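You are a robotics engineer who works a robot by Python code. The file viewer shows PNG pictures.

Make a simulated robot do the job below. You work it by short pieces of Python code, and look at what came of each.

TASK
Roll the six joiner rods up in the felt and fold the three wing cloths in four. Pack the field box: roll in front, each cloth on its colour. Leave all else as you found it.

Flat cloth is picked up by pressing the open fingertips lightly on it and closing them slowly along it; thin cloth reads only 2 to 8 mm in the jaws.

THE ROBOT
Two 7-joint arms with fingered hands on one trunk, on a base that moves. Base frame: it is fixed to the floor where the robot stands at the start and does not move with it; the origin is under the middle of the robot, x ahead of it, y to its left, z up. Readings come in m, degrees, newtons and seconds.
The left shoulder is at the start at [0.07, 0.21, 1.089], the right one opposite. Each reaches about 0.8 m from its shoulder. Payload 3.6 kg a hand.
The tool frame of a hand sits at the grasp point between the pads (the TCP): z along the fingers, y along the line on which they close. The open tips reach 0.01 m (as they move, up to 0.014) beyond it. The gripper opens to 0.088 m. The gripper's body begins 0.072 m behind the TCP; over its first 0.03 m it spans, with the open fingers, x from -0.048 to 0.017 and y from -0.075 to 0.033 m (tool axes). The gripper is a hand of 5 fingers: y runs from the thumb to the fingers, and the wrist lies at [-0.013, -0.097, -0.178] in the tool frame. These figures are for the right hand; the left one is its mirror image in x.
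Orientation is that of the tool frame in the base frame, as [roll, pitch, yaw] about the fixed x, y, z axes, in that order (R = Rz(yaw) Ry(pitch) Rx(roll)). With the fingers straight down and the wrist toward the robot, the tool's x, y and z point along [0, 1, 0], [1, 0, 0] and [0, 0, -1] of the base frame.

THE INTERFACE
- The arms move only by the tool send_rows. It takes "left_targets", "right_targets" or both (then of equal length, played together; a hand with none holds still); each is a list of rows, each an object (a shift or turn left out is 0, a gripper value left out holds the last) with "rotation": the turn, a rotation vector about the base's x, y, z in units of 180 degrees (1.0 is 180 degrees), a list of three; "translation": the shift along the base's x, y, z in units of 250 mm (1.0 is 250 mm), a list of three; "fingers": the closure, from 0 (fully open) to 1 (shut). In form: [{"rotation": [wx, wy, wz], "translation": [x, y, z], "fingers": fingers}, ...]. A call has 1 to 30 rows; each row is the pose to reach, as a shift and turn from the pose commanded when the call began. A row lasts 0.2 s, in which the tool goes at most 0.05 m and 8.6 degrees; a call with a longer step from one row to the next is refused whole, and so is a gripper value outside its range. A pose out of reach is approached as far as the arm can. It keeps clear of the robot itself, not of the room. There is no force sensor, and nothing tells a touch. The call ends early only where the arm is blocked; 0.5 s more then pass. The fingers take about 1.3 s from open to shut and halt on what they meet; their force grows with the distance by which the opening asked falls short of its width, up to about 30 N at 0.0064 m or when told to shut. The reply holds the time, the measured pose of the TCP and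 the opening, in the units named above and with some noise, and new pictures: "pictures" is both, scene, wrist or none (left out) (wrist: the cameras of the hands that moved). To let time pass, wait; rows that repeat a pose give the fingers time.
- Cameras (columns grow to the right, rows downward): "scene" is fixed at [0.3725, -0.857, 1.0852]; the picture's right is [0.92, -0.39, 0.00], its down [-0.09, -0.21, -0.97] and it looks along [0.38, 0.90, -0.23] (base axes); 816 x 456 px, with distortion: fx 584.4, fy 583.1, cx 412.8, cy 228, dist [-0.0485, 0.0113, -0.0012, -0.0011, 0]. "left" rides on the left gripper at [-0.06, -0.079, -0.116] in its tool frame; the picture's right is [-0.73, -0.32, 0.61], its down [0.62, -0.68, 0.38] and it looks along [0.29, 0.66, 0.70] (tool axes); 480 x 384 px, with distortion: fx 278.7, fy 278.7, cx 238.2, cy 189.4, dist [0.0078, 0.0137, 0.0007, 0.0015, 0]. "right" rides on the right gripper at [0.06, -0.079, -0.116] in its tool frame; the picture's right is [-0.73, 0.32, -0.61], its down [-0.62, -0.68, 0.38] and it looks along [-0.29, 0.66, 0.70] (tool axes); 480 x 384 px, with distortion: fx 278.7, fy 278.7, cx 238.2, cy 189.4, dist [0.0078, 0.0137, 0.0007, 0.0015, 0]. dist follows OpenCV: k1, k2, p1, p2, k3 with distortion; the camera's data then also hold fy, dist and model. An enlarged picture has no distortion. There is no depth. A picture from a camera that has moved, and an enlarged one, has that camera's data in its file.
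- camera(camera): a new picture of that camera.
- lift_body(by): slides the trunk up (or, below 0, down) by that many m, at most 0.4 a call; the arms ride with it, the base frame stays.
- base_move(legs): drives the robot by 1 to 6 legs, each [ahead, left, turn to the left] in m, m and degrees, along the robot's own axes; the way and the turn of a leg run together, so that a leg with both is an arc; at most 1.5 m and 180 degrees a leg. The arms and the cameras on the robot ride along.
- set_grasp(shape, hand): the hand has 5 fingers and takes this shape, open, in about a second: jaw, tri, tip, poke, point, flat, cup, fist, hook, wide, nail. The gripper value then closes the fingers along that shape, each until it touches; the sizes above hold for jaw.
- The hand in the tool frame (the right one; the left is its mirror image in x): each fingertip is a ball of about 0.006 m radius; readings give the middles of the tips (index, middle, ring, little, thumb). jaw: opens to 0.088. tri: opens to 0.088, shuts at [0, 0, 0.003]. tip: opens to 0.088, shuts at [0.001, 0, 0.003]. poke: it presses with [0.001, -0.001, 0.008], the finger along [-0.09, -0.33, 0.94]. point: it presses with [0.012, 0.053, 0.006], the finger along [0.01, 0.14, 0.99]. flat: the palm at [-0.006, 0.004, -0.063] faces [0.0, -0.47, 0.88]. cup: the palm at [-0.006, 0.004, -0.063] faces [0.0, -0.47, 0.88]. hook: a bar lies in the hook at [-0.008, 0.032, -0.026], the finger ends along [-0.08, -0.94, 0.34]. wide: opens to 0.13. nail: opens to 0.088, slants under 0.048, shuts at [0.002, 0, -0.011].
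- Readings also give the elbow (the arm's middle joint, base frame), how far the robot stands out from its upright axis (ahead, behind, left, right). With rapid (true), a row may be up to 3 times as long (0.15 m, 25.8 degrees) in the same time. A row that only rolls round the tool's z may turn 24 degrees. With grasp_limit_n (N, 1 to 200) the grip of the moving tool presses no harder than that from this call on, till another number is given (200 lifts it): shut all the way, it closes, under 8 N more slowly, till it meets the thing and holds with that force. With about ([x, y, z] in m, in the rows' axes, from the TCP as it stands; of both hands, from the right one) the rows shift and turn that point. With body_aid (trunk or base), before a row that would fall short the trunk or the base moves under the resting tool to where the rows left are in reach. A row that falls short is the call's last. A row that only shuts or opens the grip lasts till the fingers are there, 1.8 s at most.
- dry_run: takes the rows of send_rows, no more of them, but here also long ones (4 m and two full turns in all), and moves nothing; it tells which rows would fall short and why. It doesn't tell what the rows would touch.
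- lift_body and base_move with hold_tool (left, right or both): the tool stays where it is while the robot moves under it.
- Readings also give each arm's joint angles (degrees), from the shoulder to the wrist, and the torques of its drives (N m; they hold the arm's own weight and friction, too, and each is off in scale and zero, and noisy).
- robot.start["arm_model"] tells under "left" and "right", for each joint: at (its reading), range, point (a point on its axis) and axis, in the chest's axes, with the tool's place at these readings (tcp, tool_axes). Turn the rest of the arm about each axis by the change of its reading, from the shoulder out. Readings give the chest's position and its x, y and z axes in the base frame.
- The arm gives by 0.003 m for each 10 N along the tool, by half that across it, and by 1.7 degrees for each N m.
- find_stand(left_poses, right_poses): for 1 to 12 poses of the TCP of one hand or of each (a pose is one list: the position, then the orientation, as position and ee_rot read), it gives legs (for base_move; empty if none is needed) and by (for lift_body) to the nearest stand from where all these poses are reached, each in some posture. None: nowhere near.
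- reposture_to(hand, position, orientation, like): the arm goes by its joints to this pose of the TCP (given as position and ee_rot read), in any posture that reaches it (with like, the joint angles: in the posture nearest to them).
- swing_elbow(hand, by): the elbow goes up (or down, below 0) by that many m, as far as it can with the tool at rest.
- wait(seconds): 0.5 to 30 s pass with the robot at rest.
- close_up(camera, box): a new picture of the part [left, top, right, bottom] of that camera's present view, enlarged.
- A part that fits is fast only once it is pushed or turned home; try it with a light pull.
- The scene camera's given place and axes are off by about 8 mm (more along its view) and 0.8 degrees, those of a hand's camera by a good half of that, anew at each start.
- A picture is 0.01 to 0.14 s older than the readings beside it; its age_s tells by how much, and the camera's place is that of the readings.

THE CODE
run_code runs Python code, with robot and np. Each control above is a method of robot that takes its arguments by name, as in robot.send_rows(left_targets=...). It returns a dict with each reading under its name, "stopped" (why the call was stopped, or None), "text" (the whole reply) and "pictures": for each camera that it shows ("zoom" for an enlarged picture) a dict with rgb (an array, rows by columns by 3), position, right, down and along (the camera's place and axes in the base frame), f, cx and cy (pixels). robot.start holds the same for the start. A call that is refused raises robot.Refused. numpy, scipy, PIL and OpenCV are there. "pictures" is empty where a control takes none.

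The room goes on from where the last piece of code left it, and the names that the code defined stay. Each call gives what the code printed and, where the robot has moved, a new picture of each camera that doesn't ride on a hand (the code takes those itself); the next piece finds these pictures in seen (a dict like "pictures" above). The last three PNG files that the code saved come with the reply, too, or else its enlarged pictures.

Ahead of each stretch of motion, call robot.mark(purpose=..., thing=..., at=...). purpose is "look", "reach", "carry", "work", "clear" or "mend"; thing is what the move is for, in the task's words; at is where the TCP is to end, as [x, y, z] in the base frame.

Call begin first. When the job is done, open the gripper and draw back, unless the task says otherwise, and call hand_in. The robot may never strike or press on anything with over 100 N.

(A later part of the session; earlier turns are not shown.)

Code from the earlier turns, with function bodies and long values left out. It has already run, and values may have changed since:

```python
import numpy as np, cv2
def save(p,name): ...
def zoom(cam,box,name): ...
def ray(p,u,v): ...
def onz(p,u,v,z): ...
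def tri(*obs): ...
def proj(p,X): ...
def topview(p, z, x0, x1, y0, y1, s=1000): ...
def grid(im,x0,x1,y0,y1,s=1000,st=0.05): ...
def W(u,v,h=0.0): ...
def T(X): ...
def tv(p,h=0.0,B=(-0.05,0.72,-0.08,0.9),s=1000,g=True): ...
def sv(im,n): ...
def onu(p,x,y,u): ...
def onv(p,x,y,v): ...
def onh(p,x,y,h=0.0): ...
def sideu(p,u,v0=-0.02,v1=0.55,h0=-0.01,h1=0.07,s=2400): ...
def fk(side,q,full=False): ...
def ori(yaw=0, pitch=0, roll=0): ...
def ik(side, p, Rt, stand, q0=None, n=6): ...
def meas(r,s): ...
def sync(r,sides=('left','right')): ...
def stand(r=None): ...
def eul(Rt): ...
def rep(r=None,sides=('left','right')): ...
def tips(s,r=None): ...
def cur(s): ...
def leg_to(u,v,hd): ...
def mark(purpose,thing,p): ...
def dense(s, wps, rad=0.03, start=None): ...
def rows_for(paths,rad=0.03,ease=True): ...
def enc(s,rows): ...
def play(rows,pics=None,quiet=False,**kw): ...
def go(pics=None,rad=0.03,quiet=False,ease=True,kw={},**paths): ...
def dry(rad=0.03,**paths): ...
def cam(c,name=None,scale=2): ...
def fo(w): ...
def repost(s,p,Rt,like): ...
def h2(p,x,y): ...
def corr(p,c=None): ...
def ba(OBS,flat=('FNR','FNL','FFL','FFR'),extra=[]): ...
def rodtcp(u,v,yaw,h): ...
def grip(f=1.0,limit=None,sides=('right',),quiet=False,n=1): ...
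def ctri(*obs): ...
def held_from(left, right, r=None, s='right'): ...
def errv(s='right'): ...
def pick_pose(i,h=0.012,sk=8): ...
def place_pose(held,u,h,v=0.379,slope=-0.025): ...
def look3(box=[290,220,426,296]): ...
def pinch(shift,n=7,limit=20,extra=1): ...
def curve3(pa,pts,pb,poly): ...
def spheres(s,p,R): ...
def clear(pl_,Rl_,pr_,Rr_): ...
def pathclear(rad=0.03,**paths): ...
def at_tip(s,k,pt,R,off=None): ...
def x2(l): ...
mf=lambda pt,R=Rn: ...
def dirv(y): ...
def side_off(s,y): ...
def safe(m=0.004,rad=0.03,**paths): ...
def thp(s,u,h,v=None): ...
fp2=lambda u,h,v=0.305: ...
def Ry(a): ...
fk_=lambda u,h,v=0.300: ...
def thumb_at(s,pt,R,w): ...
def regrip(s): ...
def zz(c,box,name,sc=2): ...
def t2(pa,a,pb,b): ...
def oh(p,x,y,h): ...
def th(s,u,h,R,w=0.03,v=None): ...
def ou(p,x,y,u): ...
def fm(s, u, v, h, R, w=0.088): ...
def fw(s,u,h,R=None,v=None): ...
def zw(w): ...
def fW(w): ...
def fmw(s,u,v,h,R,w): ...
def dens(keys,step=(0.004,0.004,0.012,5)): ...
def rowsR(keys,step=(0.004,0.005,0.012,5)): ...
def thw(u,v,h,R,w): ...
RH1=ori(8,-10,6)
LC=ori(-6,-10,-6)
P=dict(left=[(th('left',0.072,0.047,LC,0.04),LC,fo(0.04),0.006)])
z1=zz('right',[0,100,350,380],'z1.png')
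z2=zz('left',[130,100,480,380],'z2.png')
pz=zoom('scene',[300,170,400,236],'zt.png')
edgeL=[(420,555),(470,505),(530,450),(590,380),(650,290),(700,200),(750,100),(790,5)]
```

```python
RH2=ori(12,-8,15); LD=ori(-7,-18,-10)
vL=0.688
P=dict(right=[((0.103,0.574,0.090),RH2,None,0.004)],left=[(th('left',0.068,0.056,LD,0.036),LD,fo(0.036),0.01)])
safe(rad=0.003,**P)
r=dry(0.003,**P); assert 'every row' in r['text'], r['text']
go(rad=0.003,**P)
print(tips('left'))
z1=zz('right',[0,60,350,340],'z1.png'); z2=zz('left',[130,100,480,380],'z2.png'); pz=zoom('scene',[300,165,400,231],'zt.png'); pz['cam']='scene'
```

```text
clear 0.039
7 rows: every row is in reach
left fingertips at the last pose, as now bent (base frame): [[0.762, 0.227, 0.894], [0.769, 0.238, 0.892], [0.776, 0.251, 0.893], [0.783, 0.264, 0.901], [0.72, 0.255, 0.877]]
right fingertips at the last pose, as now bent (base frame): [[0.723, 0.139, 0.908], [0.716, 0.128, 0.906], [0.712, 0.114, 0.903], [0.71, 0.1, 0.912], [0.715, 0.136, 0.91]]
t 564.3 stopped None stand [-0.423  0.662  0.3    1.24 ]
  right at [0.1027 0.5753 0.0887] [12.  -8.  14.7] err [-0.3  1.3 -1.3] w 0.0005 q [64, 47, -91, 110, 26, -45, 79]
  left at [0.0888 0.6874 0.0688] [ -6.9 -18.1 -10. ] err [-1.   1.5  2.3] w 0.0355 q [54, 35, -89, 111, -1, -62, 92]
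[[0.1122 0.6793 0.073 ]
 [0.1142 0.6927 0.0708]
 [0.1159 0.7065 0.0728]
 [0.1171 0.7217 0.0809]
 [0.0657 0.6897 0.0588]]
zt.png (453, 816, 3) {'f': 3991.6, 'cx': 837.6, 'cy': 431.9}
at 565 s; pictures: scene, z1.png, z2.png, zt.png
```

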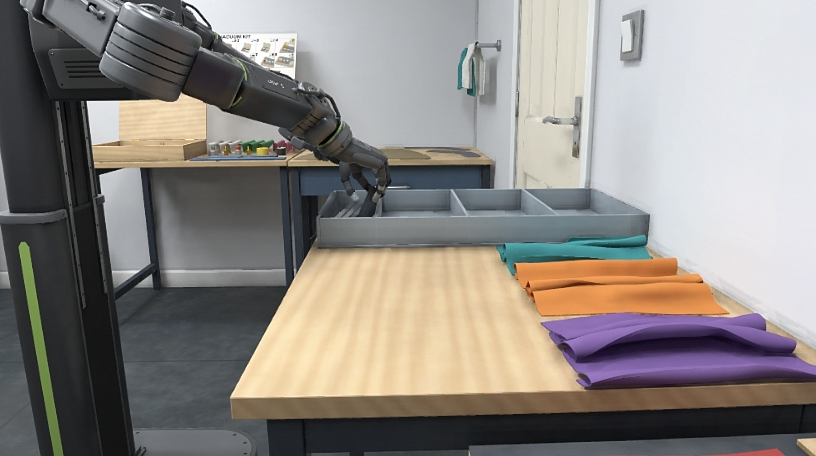

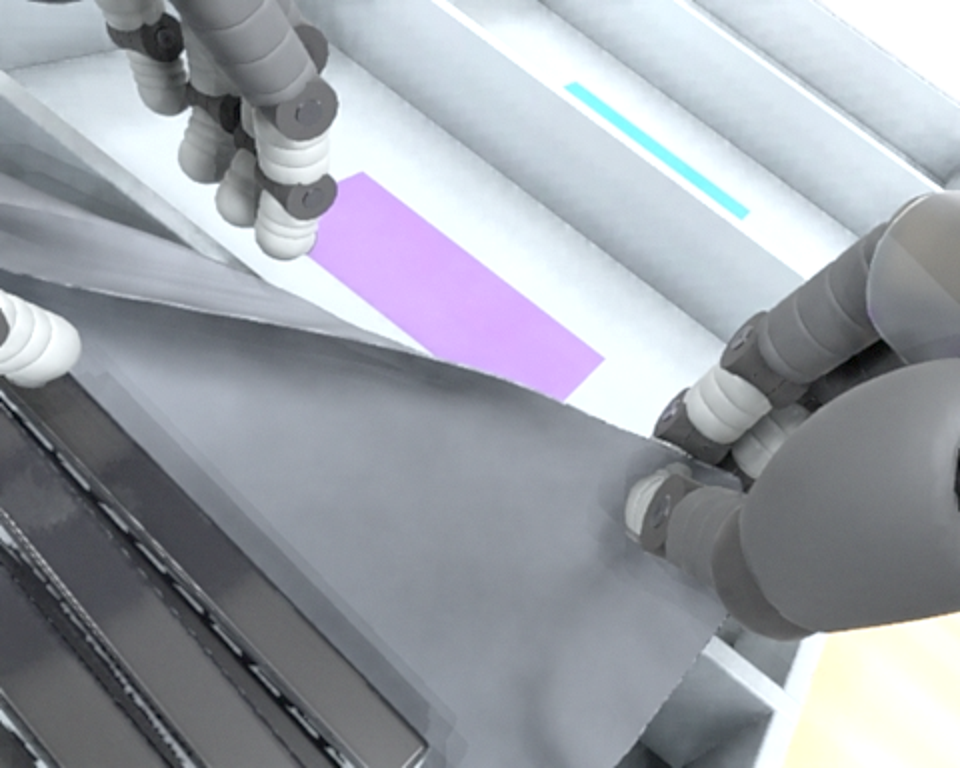

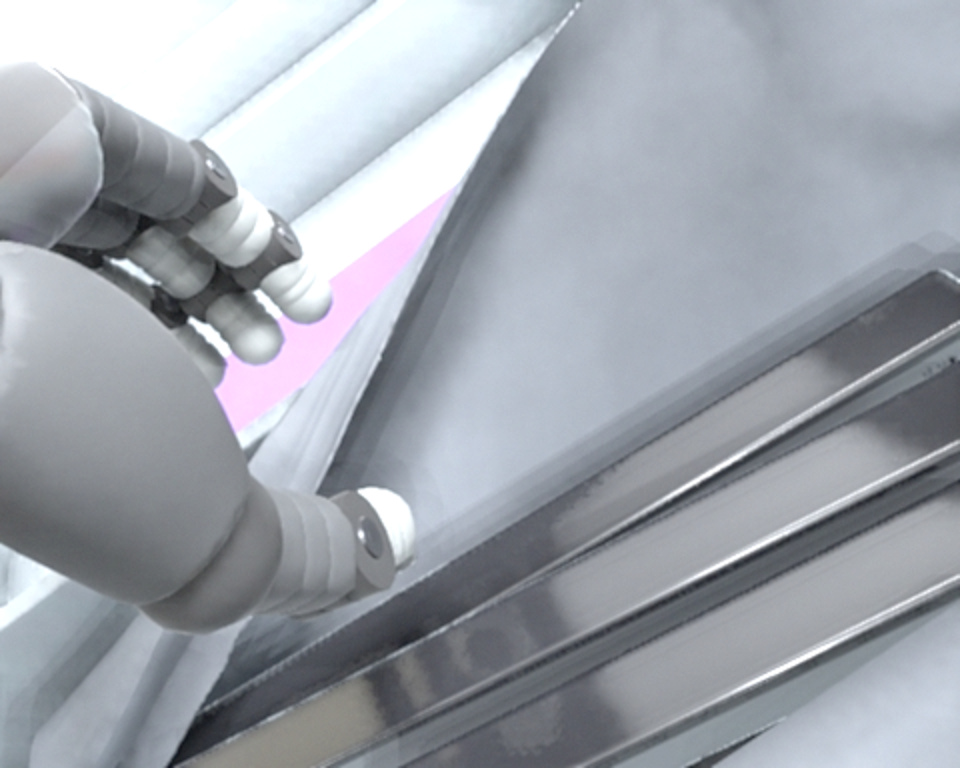

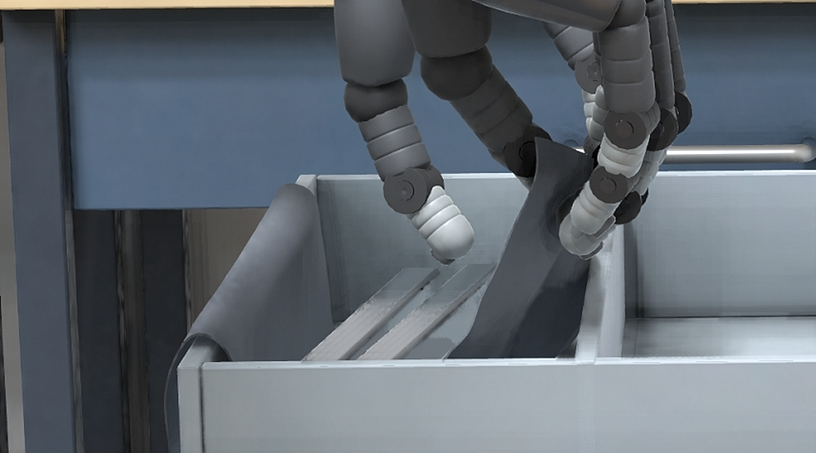

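```python
edgeL=[(175,760),(215,690),(245,620),(320,490),(380,360),(420,270),(470,170),(530,75),(580,5)]
for q in curve3(z1,[(3,270),(60,283),(130,297),(200,310),(260,322),(330,335),(420,355),(520,385)],z2,edgeL): print('edge',np.round(q[0],4),q[1])
foldL=[(35,745),(130,620),(250,470),(300,390),(370,310)]
for q in curve3(z1,[(3,172),(100,215),(200,252),(300,300)],z2,foldL): print('fold',np.round(q[0],4),q[1])
print('top far',oh(z2,190,760,.031),oh(z2,600,545,.031),oh(z2,950,368,.031))
print('b4 far',oh(z2,200,710,.019),oh(z2,940,270,.019))
```

```text
edge [0.0714 0.7048 0.0608] 0.0
edge [0.0765 0.6966 0.0613] 0.0
edge [0.0786 0.6803 0.0704] 0.0
edge [0.0788 0.6631 0.0823] 0.0
edge [0.0793 0.6502 0.0906] 0.0
edge [0.0842 0.6396 0.0935] 0.0
edge [0.0948 0.6276 0.0915] 0.1
edge [0.1021 0.6099 0.094 ] 0.1
fold [0.0932 0.7384 0.0514] 0.0
fold [0.0965 0.7125 0.0574] 0.1
fold [0.0989 0.6859 0.067 ] 0.0
fold [0.109  0.6669 0.0622] 5.1
top far [0.0701 0.7492 0.031 ] [0.0581 0.6593 0.031 ] [0.0489 0.5974 0.031 ]
b4 far [0.0875 0.7529 0.019 ] [0.0717 0.575  0.019 ]
at 565 s; pictures: none, as the robot has not moved
```

```python
print(T(corr(z2)['position']),T(corr(z1)['position']))
for xy in [(215,690),(245,620),(320,490),(380,360),(420,270)]:
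    out=[]
    for h in (0.03,0.04,0.05,0.06,0.07):
        X=oh(z2,*xy,h); uv,_=proj(corr(pz),W(*X)[None]); uv1,_=proj(corr(z1),W(*X)[None])
        out.append((h,X[0],X[1],np.round(uv[0]).astype(int).tolist(),np.round(uv1[0]*2+.5).astype(int).tolist()))
    print(xy); [print('   ',o) for o in out]
z3=zz('scene',[350,185,385,215],'z3.png',1)
```

```text
[-0.0239  0.6614  0.1627] [0.0054 0.5838 0.2038]
(215, 690)
    (0.03, np.float64(0.0808), np.float64(0.7416), [516, 295], [-53, 251])
    (0.04, np.float64(0.0729), np.float64(0.7355), [489, 267], [-81, 249])
    (0.05, np.float64(0.065), np.float64(0.7295), [461, 239], [-114, 246])
    (0.06, np.float64(0.0572), np.float64(0.7234), [433, 210], [-153, 243])
    (0.07, np.float64(0.0493), np.float64(0.7174), [404, 181], [-200, 239])
(245, 620)
    (0.03, np.float64(0.0912), np.float64(0.7312), [548, 301], [26, 260])
    (0.04, np.float64(0.0825), np.float64(0.7259), [518, 273], [-1, 258])
    (0.05, np.float64(0.0738), np.float64(0.7206), [488, 244], [-34, 256])
    (0.06, np.float64(0.0651), np.float64(0.7154), [457, 214], [-72, 253])
    (0.07, np.float64(0.0565), np.float64(0.7101), [426, 185], [-118, 249])
(320, 490)
    (0.03, np.float64(0.1097), np.float64(0.7042), [605, 318], [177, 295])
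    (0.04, np.float64(0.0996), np.float64(0.7009), [571, 288], [151, 293])
    (0.05, np.float64(0.0895), np.float64(0.6977), [536, 257], [119, 290])
    (0.06, np.float64(0.0795), np.float64(0.6945), [501, 226], [83, 287])
    (0.07, np.float64(0.0694), np.float64(0.6912), [465, 195], [39, 284])
(380, 360)
    (0.03, np.float64(0.1352), np.float64(0.6755), [689, 336], [335, 318])
    (0.04, np.float64(0.1232), np.float64(0.6744), [647, 304], [310, 316])
    (0.05, np.float64(0.1112), np.float64(0.6734), [606, 271], [280, 314])
    (0.06, np.float64(0.0992), np.float64(0.6723), [564, 239], [245, 311])
    (0.07, np.float64(0.0872), np.float64(0.6712), [522, 206], [204, 308])
(420, 270)
    (0.03, np.float64(0.1568), np.float64(0.652), [763, 352], [447, 333])
    (0.04, np.float64(0.1432), np.float64(0.6527), [715, 318], [424, 331])
    (0.05, np.float64(0.1296), np.float64(0.6534), [667, 284], [396, 329])
    (0.06, np.float64(0.116), np.float64(0.6541), [620, 249], [363, 326])
    (0.07, np.float64(0.1023), np.float64(0.6548), [571, 215], [323, 323])
at 565 s; pictures: z3.png
```

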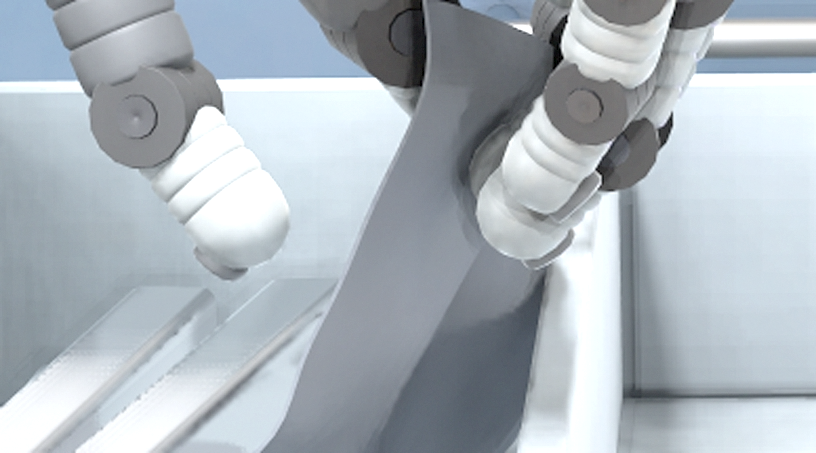

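```python
vL=0.706
LE=ori(-7,-5,-8)
P=dict(left=[(th('left',0.073,0.047,LE,0.046),LE,fo(0.046),0.008),(th('left',0.075,0.030,LE,0.046),LE,None,0.006),(th('left',0.094,0.030,LE,0.046),LE,None,0.005),(th('left',0.1055,0.034,LE,0.046),LE,None,0.004),(th('left',0.1055,0.046,LE,0.046),LE,None,0.004)])
safe(rad=0.003,**P)
rows=rows_for(P,0.003,False)['left']
for (u,h,w,pit) in [(0.1055,0.048,0.036,-12),(0.1055,0.0495,0.025,-19),(0.105,0.051,0.014,-24),(0.104,0.053,0.004,-26),(0.104,0.055,0.0,-26),(0.104,0.056,0.0,-25),(0.104,0.057,0.0,-24)]:
    R=ori(-7,pit,-6); rows.append((th('left',u,h,R,w),R,fo(w) if w>0 else 1.0))
print(min(clear(p,R,*cur('right'))[0] for p,R,f in rows))
assert min(clear(p,R,*cur('right'))[0] for p,R,f in rows)>0.008
r=robot.dry_run(left_targets=enc('left',rows)); assert 'every row' in r['text'], r['text']
play({'left':rows},grasp_limit_n=18)
print(tips('left'))
z1=zz('right',[0,60,350,340],'z1.png'); z2=zz('left',[130,100,480,380],'z2.png'); pz=zoom('scene',[300,165,400,231],'zt.png'); pz['cam']='scene'
```

```text
clear 0.042
0.042
t 570.2 stopped None stand [-0.423  0.662  0.3    1.24 ]
  left at [0.1088 0.7059 0.0637] [ -6.8 -24.1  -6.1] err [0.7 0.1 1.3] w 0.0 q [52, 35, -90, 108, -10, -62, 93]
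[[0.1114 0.7005 0.0627]
 [0.1138 0.7154 0.0599]
 [0.1122 0.7283 0.0597]
 [0.1107 0.7431 0.069 ]
 [0.1015 0.7059 0.0567]]
zt.png (453, 816, 3) {'f': 3991.6, 'cx': 837.6, 'cy': 431.9}
at 572 s; pictures: scene, z1.png, z2.png, zt.png
```

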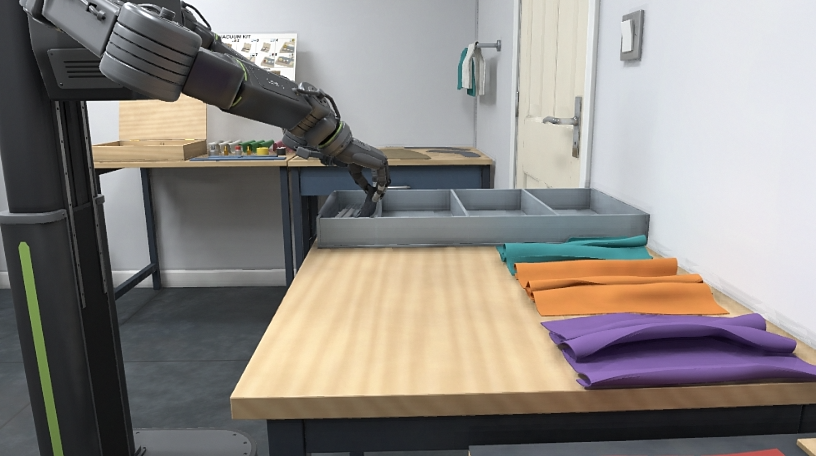

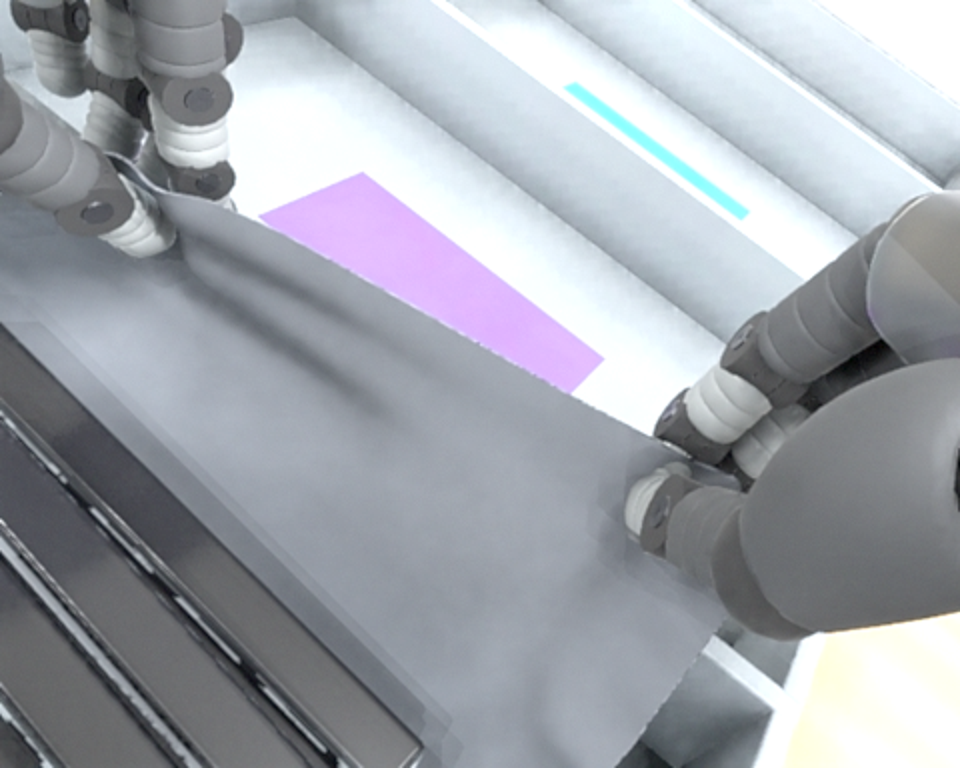

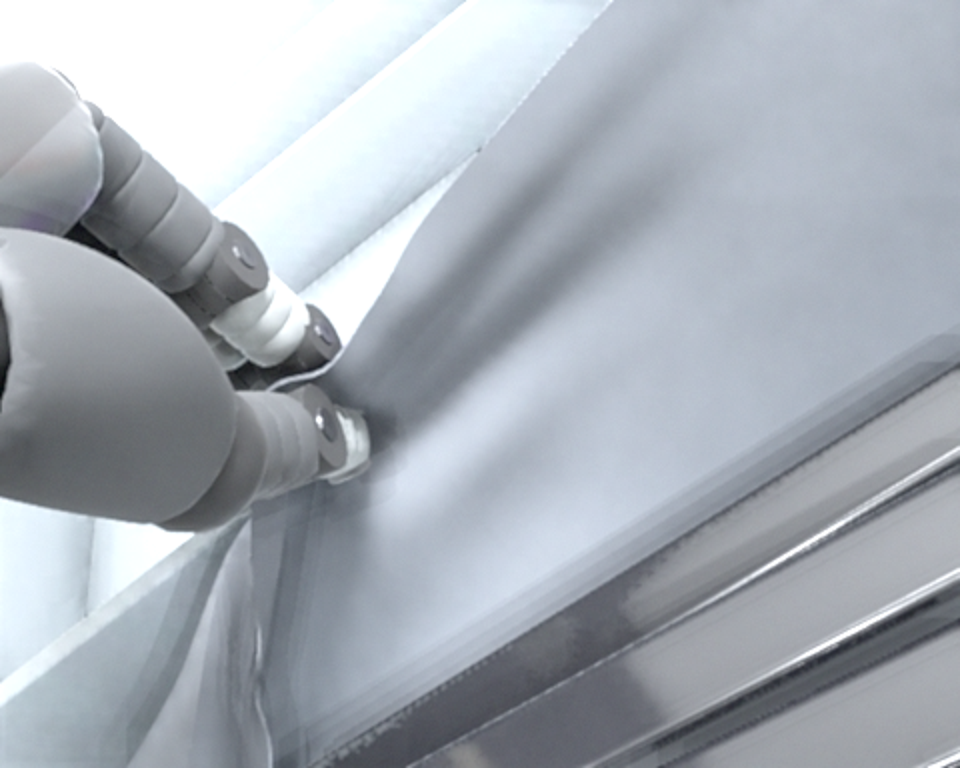

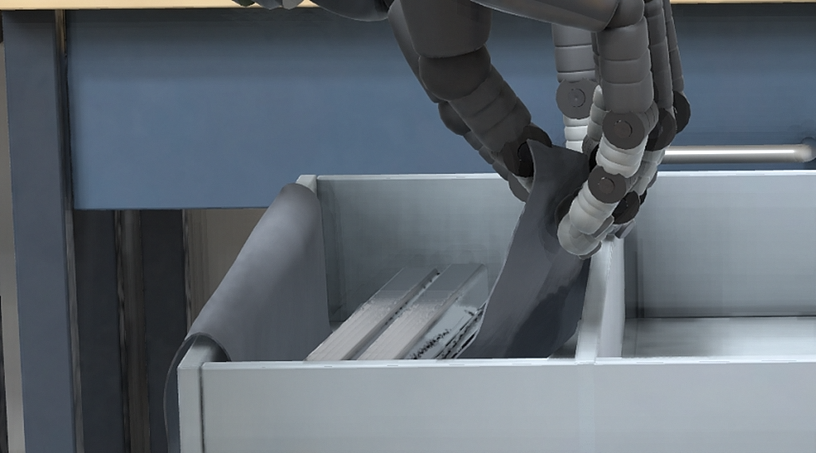

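```python
LF=ori(-8,-10,-10); RF=ori(10,-6,12)
P=dict(left=[((0.102,0.706,0.080),ori(-8,-16,-8),None,0.005),((0.075,0.706,0.079),LF,None,0.006)],right=[((0.098,0.574,0.089),RH2,None,0.005),((0.073,0.574,0.086),RF,None,0.006)])
safe(rad=0.01,**P)
r=dry(0.01,**P); assert 'every row' in r['text'], r['text']
mark('work','felt, inner flap',(0.073,0.574,0.086))
go(rad=0.01,**P)
pr=cam('right','r.png'); pl=cam('left','l.png'); pz=zoom('scene',[300,165,400,231],'zt.png'); pz['cam']='scene'
```

```text
clear 0.037
9 rows: every row is in reach
left fingertips at the last pose, as now bent (base frame): [[0.735, 0.26, 0.899], [0.743, 0.275, 0.895], [0.745, 0.289, 0.897], [0.754, 0.301, 0.905], [0.733, 0.27, 0.899]]
right fingertips at the last pose, as now bent (base frame): [[0.695, 0.149, 0.904], [0.688, 0.139, 0.902], [0.683, 0.125, 0.9], [0.68, 0.111, 0.91], [0.687, 0.148, 0.906]]
t 576.8 stopped None stand [-0.423  0.662  0.3    1.241]
  left at [0.0757 0.7067 0.0806] [ -7.9 -10.1 -10.1] err [0.7 0.7 1.6] w 0.0 q [58, 39, -89, 115, 13, -62, 86]
  right at [0.073  0.5769 0.084 ] [10.  -6.1 12.2] err [-0.   2.9 -2. ] w 0.0004 q [62, 48, -91, 116, 22, -54, 82]
zt.png (453, 816, 3) {'f': 3991.6, 'cx': 837.6, 'cy': 431.9}
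at 578 s; pictures: scene, r.png, l.png, zt.png
```

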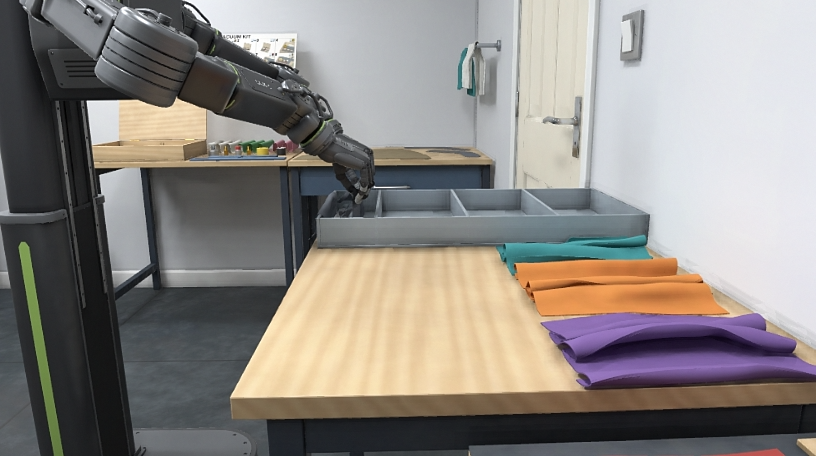

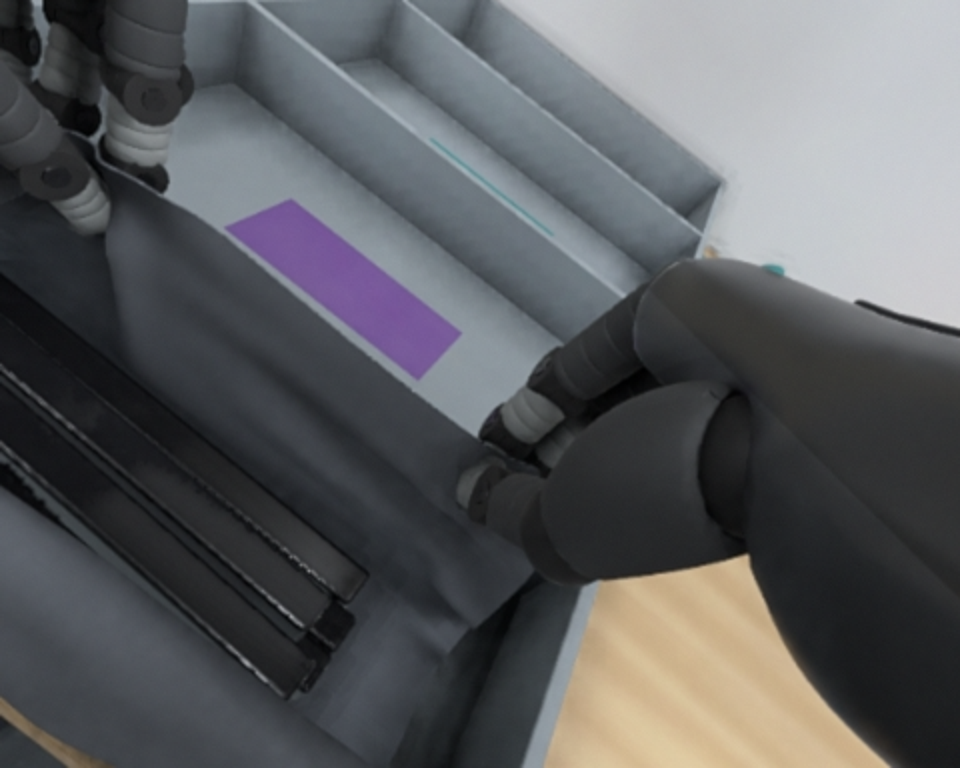

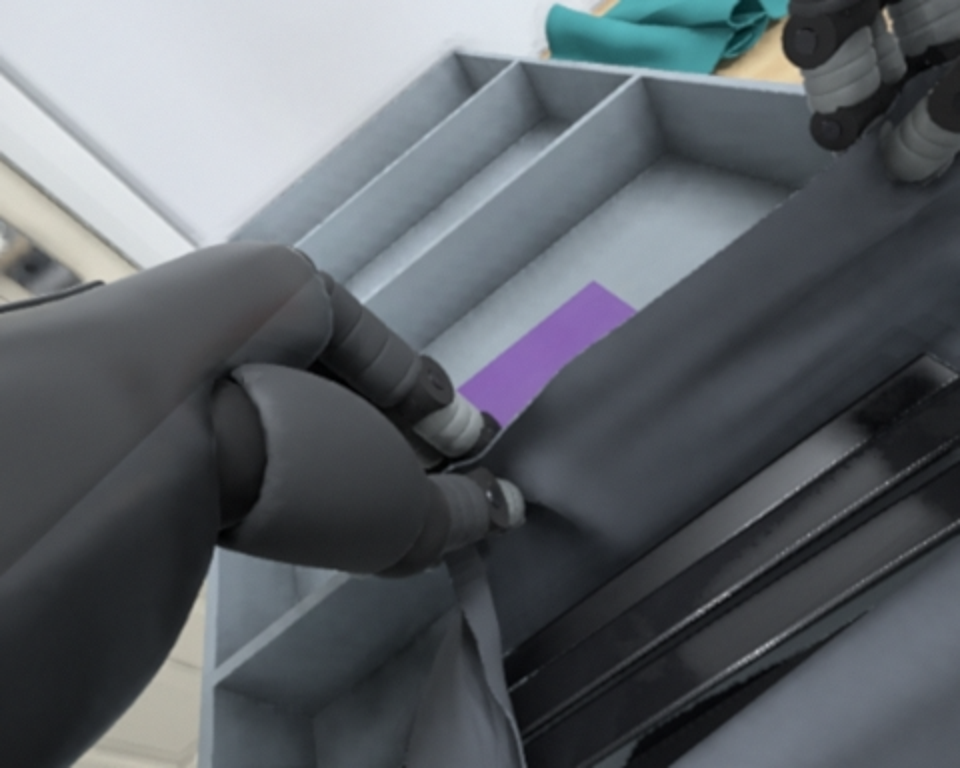

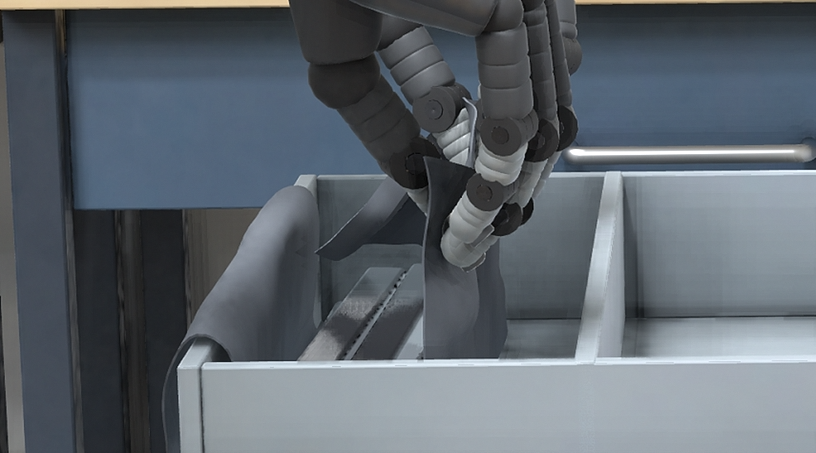

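```python
print('b4 far',oh(pl,510,658,.019),oh(pl,925,355,.019),oh(pr,368,575,.019),oh(pr,5,275,.019))
print('top far',oh(pl,512,690,.031),oh(pl,950,385,.031),oh(pr,333,600,.031))
print('top2 near',oh(pl,570,760,.031),oh(pl,955,520,.031),oh(pr,287,697,.031))
print('b3',oh(pr,355,618,.019),'b2',oh(pr,332,655,.019),'felt side',oh(pr,395,755,.007),oh(pr,440,668,.007))
print('left corner',np.round(onv(corr(pz),317,252,0.785),4))
```

```text
b4 far [0.0698 0.7416 0.019 ] [0.0683 0.582  0.019 ] [0.0676 0.5825 0.019 ] [0.0709 0.7429 0.019 ]
top far [0.055  0.7408 0.031 ] [0.051  0.5939 0.031 ] [0.0489 0.5874 0.031 ]
top2 near [0.0318 0.7336 0.031 ] [0.0254 0.6238 0.031 ] [0.0222 0.5819 0.031 ]
b3 [0.0539 0.5778 0.019 ] b2 [0.0411 0.5772 0.019 ] felt side [0.0345 0.5426 0.007 ] [0.0638 0.5425 0.007 ]
left corner [0.0149 0.785  0.0361]
at 578 s; pictures: none, as the robot has not moved
```

```python
LG=ori(-8,14,-10); RG2=ori(9,14,11)
P=dict(left=[((0.05,0.706,0.068),ori(-8,2,-10),None,0.008),((0.036,0.706,0.046),LG,None,0.006)],right=[((0.05,0.574,0.070),ori(10,4,12),None,0.008),((0.035,0.574,0.048),RG2,None,0.006)])
safe(rad=0.01,**P)
r=dry(0.01,**P); assert 'every row' in r['text'], r['text']
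go(rad=0.01,**P)
z1=zz('right',[0,100,350,380],'z1.png'); z2=zz('left',[130,100,480,380],'z2.png'); pz=zoom('scene',[300,165,400,231],'zt.png'); pz['cam']='scene'
```

```text
clear 0.015
9 rows: every row is in reach
left fingertips at the last pose, as now bent (base frame): [[0.699, 0.275, 0.864], [0.702, 0.287, 0.862], [0.707, 0.304, 0.866], [0.719, 0.314, 0.872], [0.697, 0.284, 0.867]]
right fingertips at the last pose, as now bent (base frame): [[0.659, 0.164, 0.863], [0.651, 0.153, 0.862], [0.646, 0.14, 0.862], [0.646, 0.125, 0.871], [0.652, 0.162, 0.868]]
t 579.9 stopped None stand [-0.423  0.662  0.3    1.239]
  left at [0.0364 0.7063 0.0469] [ -8.  14. -10.] err [0.4 0.3 0.9] w 0.0 q [62, 35, -90, 108, 44, -66, 76]
  right at [0.0358 0.5766 0.0457] [ 8.9 13.8 11. ] err [ 0.8  2.6 -2.3] w 0.0004 q [66, 43, -94, 111, 46, -59, 75]
zt.png (453, 816, 3) {'f': 3991.6, 'cx': 837.6, 'cy': 431.9}
at 582 s; pictures: scene, z1.png, z2.png, zt.png
```

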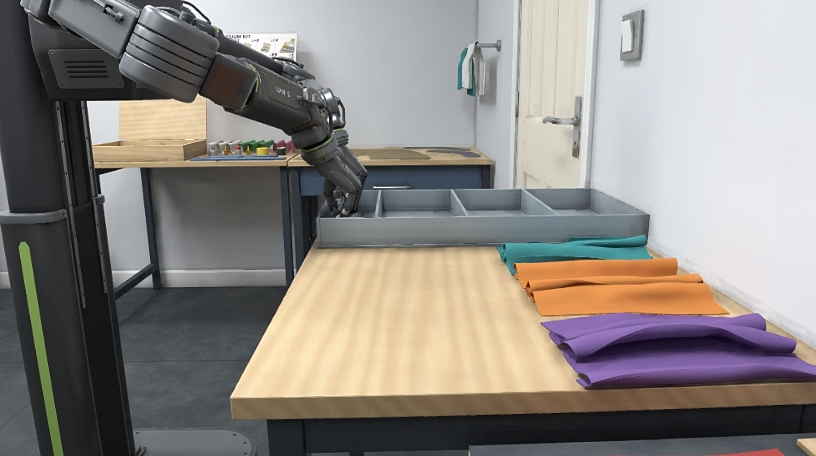

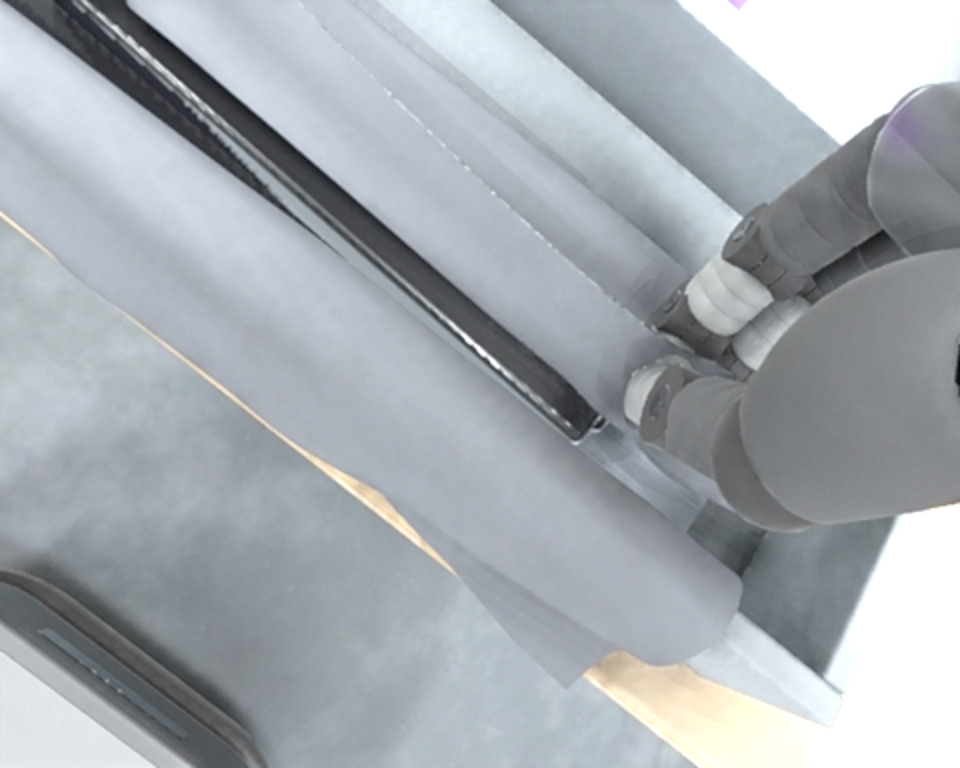

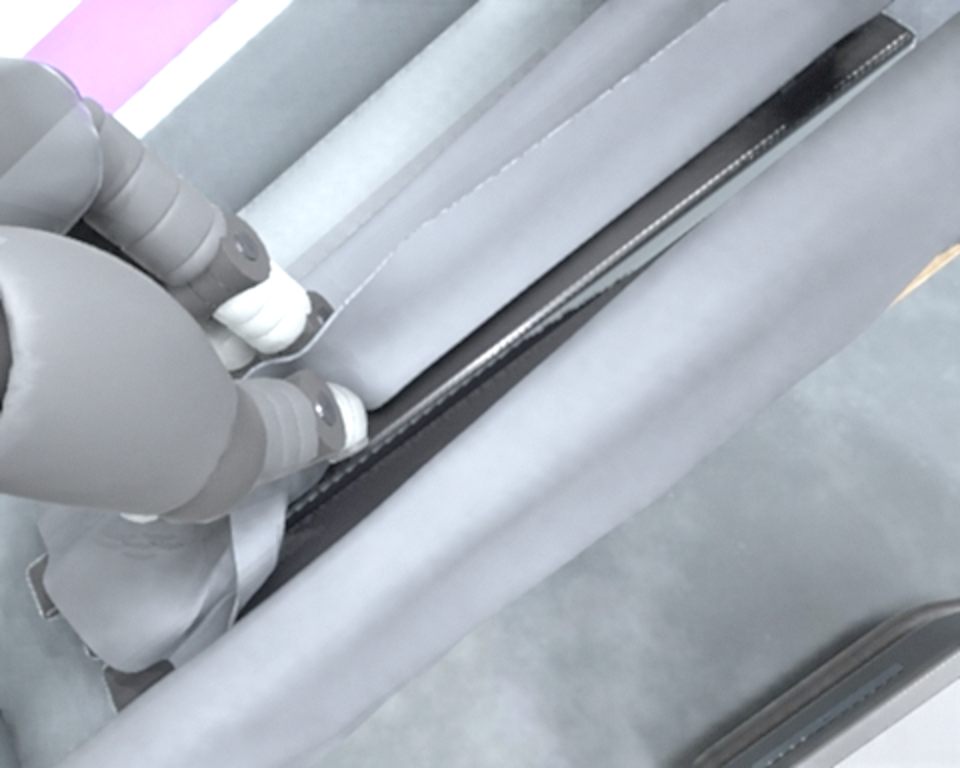

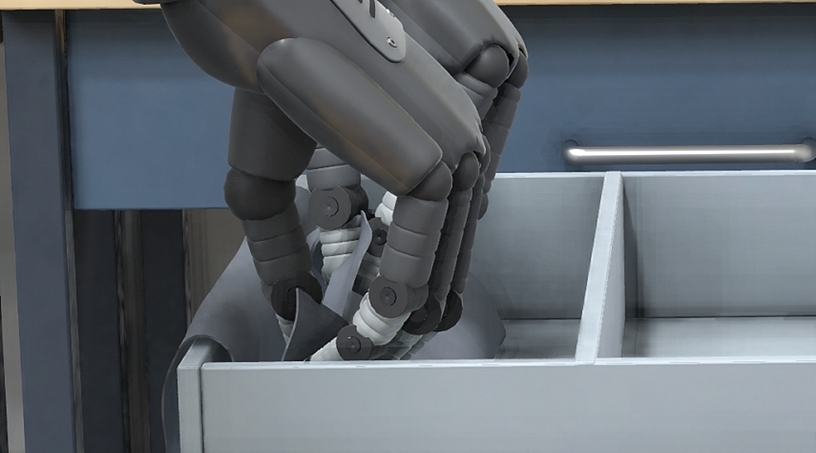

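```python
LH=ori(-8,20,-10); RH_=ori(9,20,11)
P=dict(left=[((0.031,0.706,0.050),LH,fo(0.012),0.003),((0.018,0.706,0.070),LH,fo(0.018),0.005),((0.018,0.715,0.10),ori(-8,14,-10),fo(0.03),0.012)],
       right=[((0.030,0.574,0.052),RH_,fW(0.012),0.003),((0.017,0.574,0.072),RH_,fW(0.018),0.005),((0.018,0.574,0.10),ori(9,14,11),fW(0.03),0.012)])
safe(rad=0.004,**P)
r=dry(0.004,**P); assert 'every row' in r['text'], r['text']
mark('clear','felt, inner flap',(0.018,0.574,0.10))
go(rad=0.004,**P)
z1=zz('right',[0,60,350,340],'z1.png'); z2=zz('left',[130,100,480,380],'z2.png'); pz=zoom('scene',[300,165,400,231],'zt.png'); pz['cam']='scene'
```

```text
clear 0.01
11 rows: every row is in reach
left fingertips at the last pose, as now bent (base frame): [[0.686, 0.29, 0.918], [0.689, 0.302, 0.916], [0.693, 0.319, 0.92], [0.706, 0.329, 0.926], [0.683, 0.298, 0.921]]
right fingertips at the last pose, as now bent (base frame): [[0.642, 0.169, 0.914], [0.635, 0.159, 0.914], [0.63, 0.146, 0.914], [0.63, 0.132, 0.923], [0.636, 0.169, 0.92]]
t 588.2 stopped None stand [-0.423  0.662  0.3    1.239]
  left at [0.0173 0.7159 0.1007] [-7.8 13.8 -9.9] err [-0.7  0.9  0.7] w 0.0313 q [67, 39, -88, 118, 48, -72, 79]
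  right at [0.0171 0.5744 0.1008] [ 9.  13.7 11.1] err [-0.9  0.4  0.8] w 0.0285 q [71, 46, -93, 120, 50, -65, 77]
zt.png (453, 816, 3) {'f': 3991.6, 'cx': 837.6, 'cy': 431.9}
at 588 s; pictures: scene, z1.png, z2.png, zt.png
```

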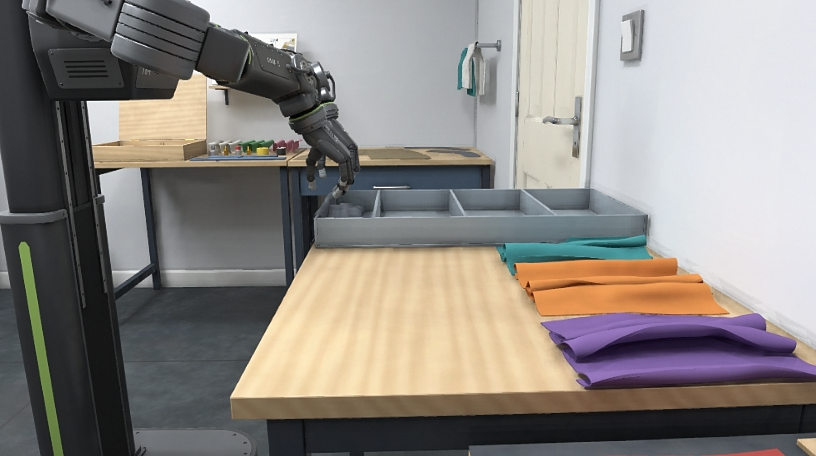

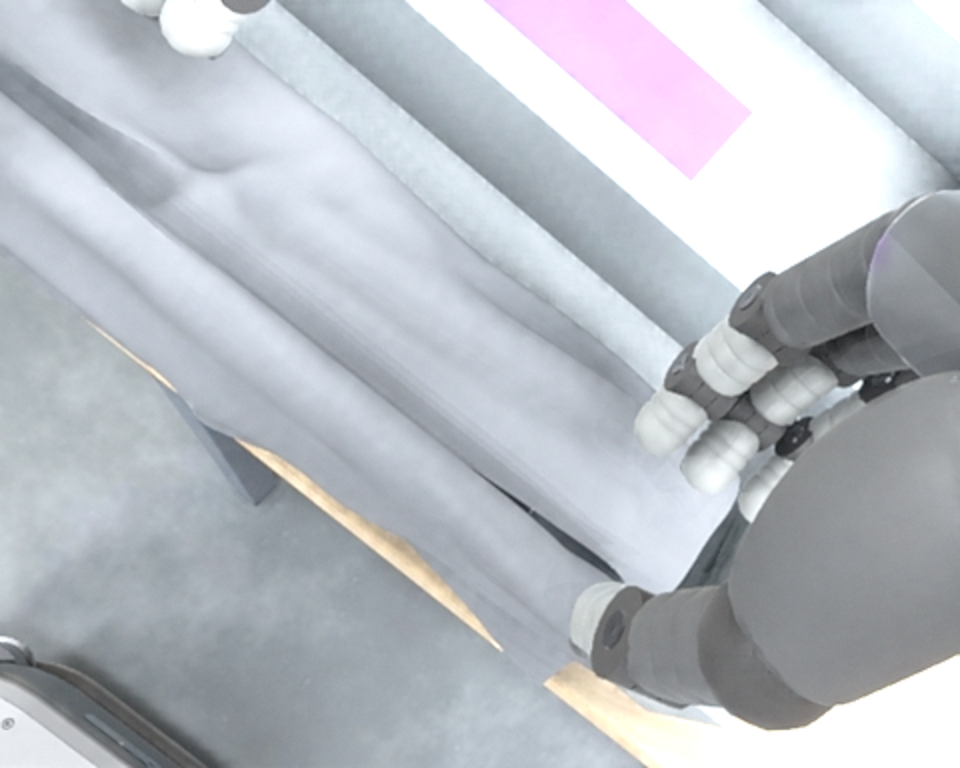

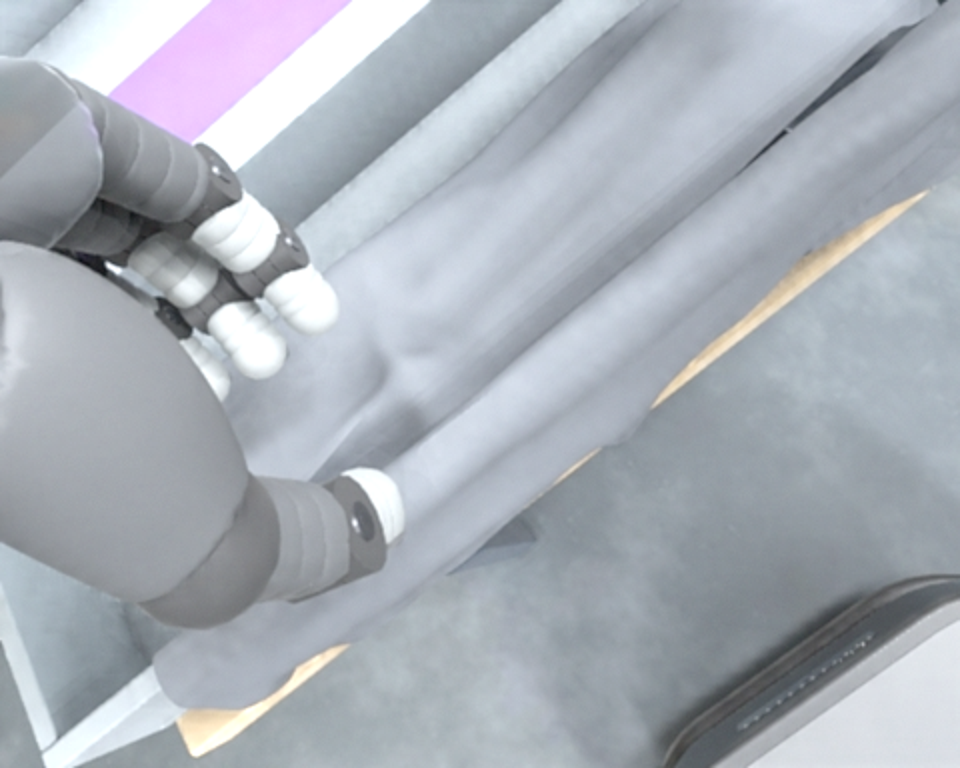

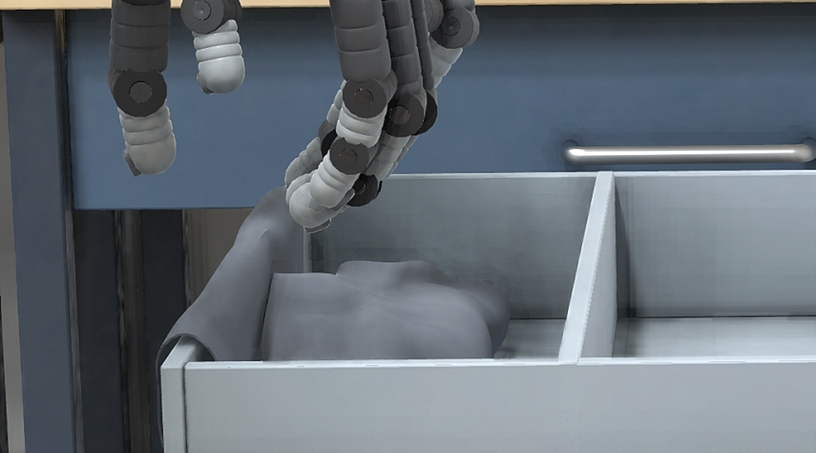

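```python
pz=zoom('scene',[285,185,395,255],'zt.png'); pz['cam']='scene'
pr=cam('right','r.png'); pl=cam('left','l.png')
```

```text
zt.png (453, 816, 3) {'f': 3762.9, 'cx': 877.3, 'cy': 277.5}
at 588 s; pictures: zt.png, r.png, l.png
```

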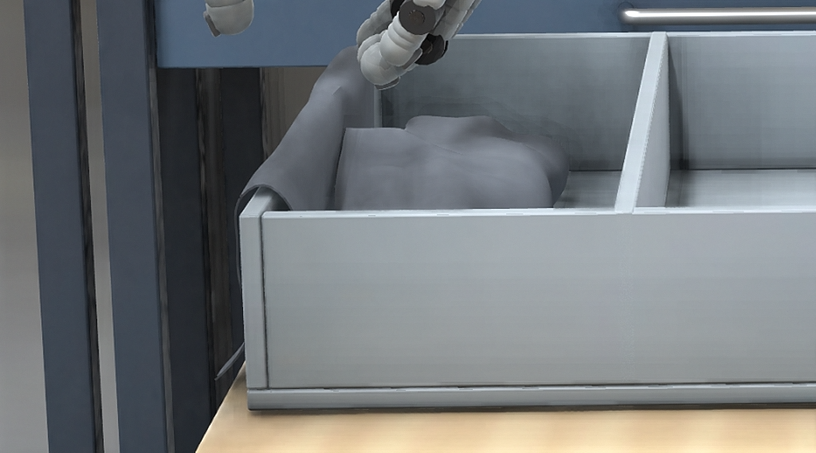

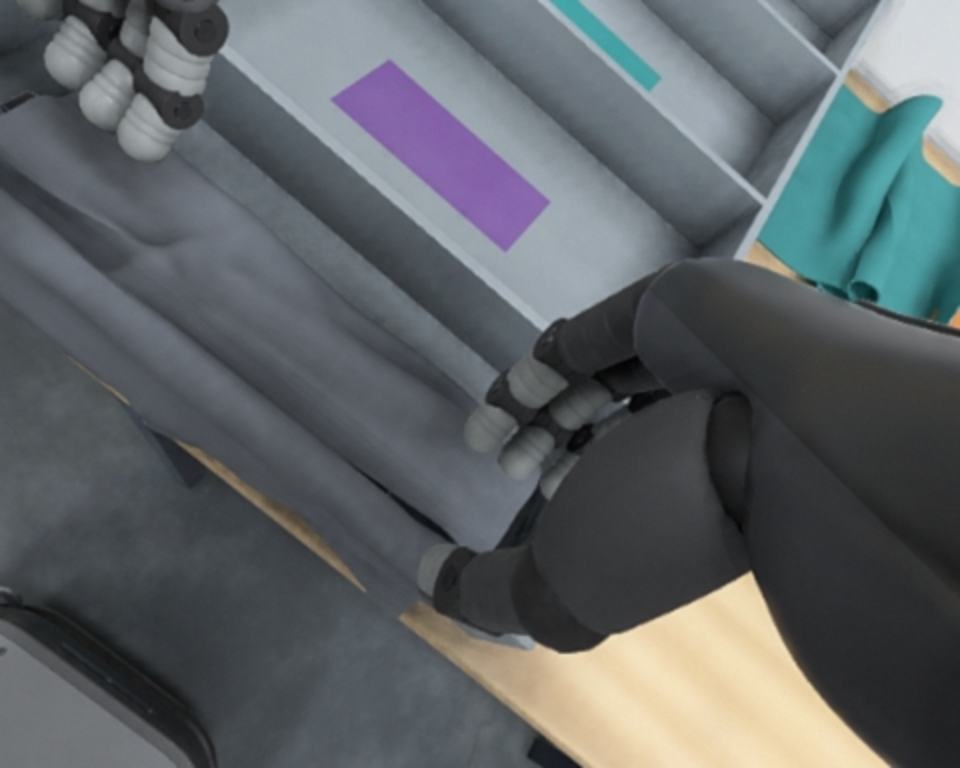

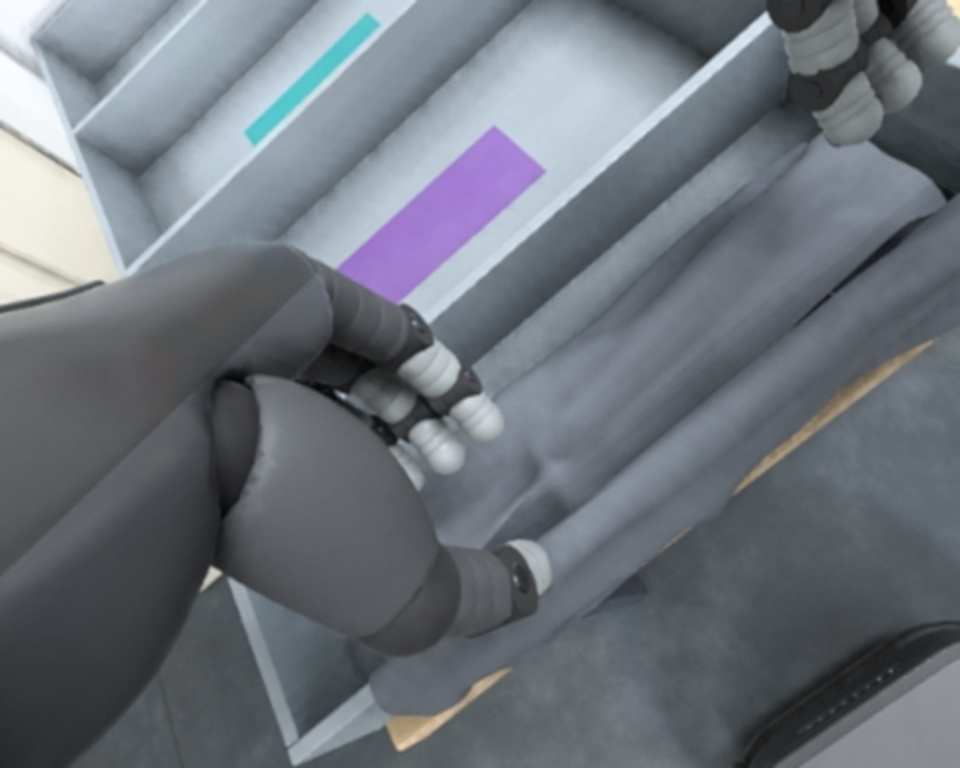

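```python
print('corners',oh(pl,295,763,.052),oh(pl,293,745,.052),oh(pr,531,648,.052),np.round(onv(corr(pz),240,218,0.517),4),np.round(onv(corr(pz),262,216,0.517),4),np.round(onv(corr(pz),615,211,0.517),4))
print('divider',oh(pl,440,318,.052),oh(pl,765,25,.052),oh(pr,225,58,.052))
print('corner of flap',np.round(onv(corr(pz),217,379,0.548),4),oh(pr,385,620,0.002),'left end of drape',oh(pl,372,680,.055),oh(pl,390,712,.03))
print('fold',[oh(pl,*xy,.02)[:2] for xy in [(500,395),(600,325),(800,150)]],[oh(pr,*xy,.02)[:2] for xy in [(60,100),(270,230),(460,400)]])
RO=ori(7,-20,9); LO=ori(-7,-20,-9)
def tho(s,u,h,R,w,v=None): return at_tip(s,4,(u,({'right':0.595,'left':0.742}[s] if v is None else v),h),R,(0,-(w/2+0.006),0.0033))
ff=lambda s,w: fW(w) if s=='right' else fo(w)
P={s:[(tho(s,-0.02,0.06,R,0.045),R,ff(s,0.045),0.02),(tho(s,-0.02,0.028,R,0.045),R,None,0.02),(tho(s,-0.002,0.056,R2,0.0),R2,None,0.02),(tho(s,-0.03,0.045,R3,0.03),R3,None,0.02)] for s,R,R2,R3 in (('right',RO,ori(7,-24,9),ori(7,-35,9)),('left',LO,ori(-7,-24,-9),ori(-7,-35,-9)))}
r=dry(0.002,**P); print(r['text'][:600]); print(min(pathclear(0.002,**P)))
```

```text
corners [0.0045 0.8366 0.052 ] [0.0096 0.835  0.052 ] [0.005  0.5197 0.052 ] [0.0044 0.517  0.0551] [0.0103 0.517  0.0556] [0.105  0.517  0.0562]
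divider [0.1069 0.7018 0.052 ] [0.1101 0.5345 0.052 ] [0.1063 0.7481 0.052 ]
corner of flap [-0.0086  0.548   0.0026] [-0.0126  0.5559  0.002 ] left end of drape [0.0092 0.7956 0.055 ] [0.0014 0.8095 0.03  ]
fold [array([0.0777, 0.7048]), array([0.0726, 0.6527]), array([0.0754, 0.5472])] [array([0.0608, 0.7889]), array([0.0771, 0.6978]), array([0.0739, 0.5882])]
10 rows: every row is in reach
left fingertips at the last pose, as now bent (base frame): [[0.679, 0.32, 0.892], [0.687, 0.331, 0.89], [0.693, 0.344, 0.891], [0.698, 0.358, 0.899], [0.651, 0.341, 0.868]]
right fingertips at the last pose, as now bent (base frame): [[0.631, 0.201, 0.89], [0.63, 0.188, 0.887], [0.625, 0.174, 0.888], [0.618, 0.161, 0.896], [0.597, 0.205, 0.865]]
every row is in reach
left fingertips at the last pose, as now bent (base frame): [[0.679, 0.32, 0.892], [0.687, 0.331, 0.89], [0.693, 0.344, 0.891], [0.698, 0.358, 0.899], [0.651, 0.341, 0.868]]
right fingertips at the last pose, as now bent (base frame): [[0.631, 0.201, 0.89], [0.63, 0.188, 0.887], [0.625, 0.174, 0.888], [0.618, 0.161, 0.896], [0.597, 0.205, 0.865]]
0.026
at 588 s; pictures: scene
```

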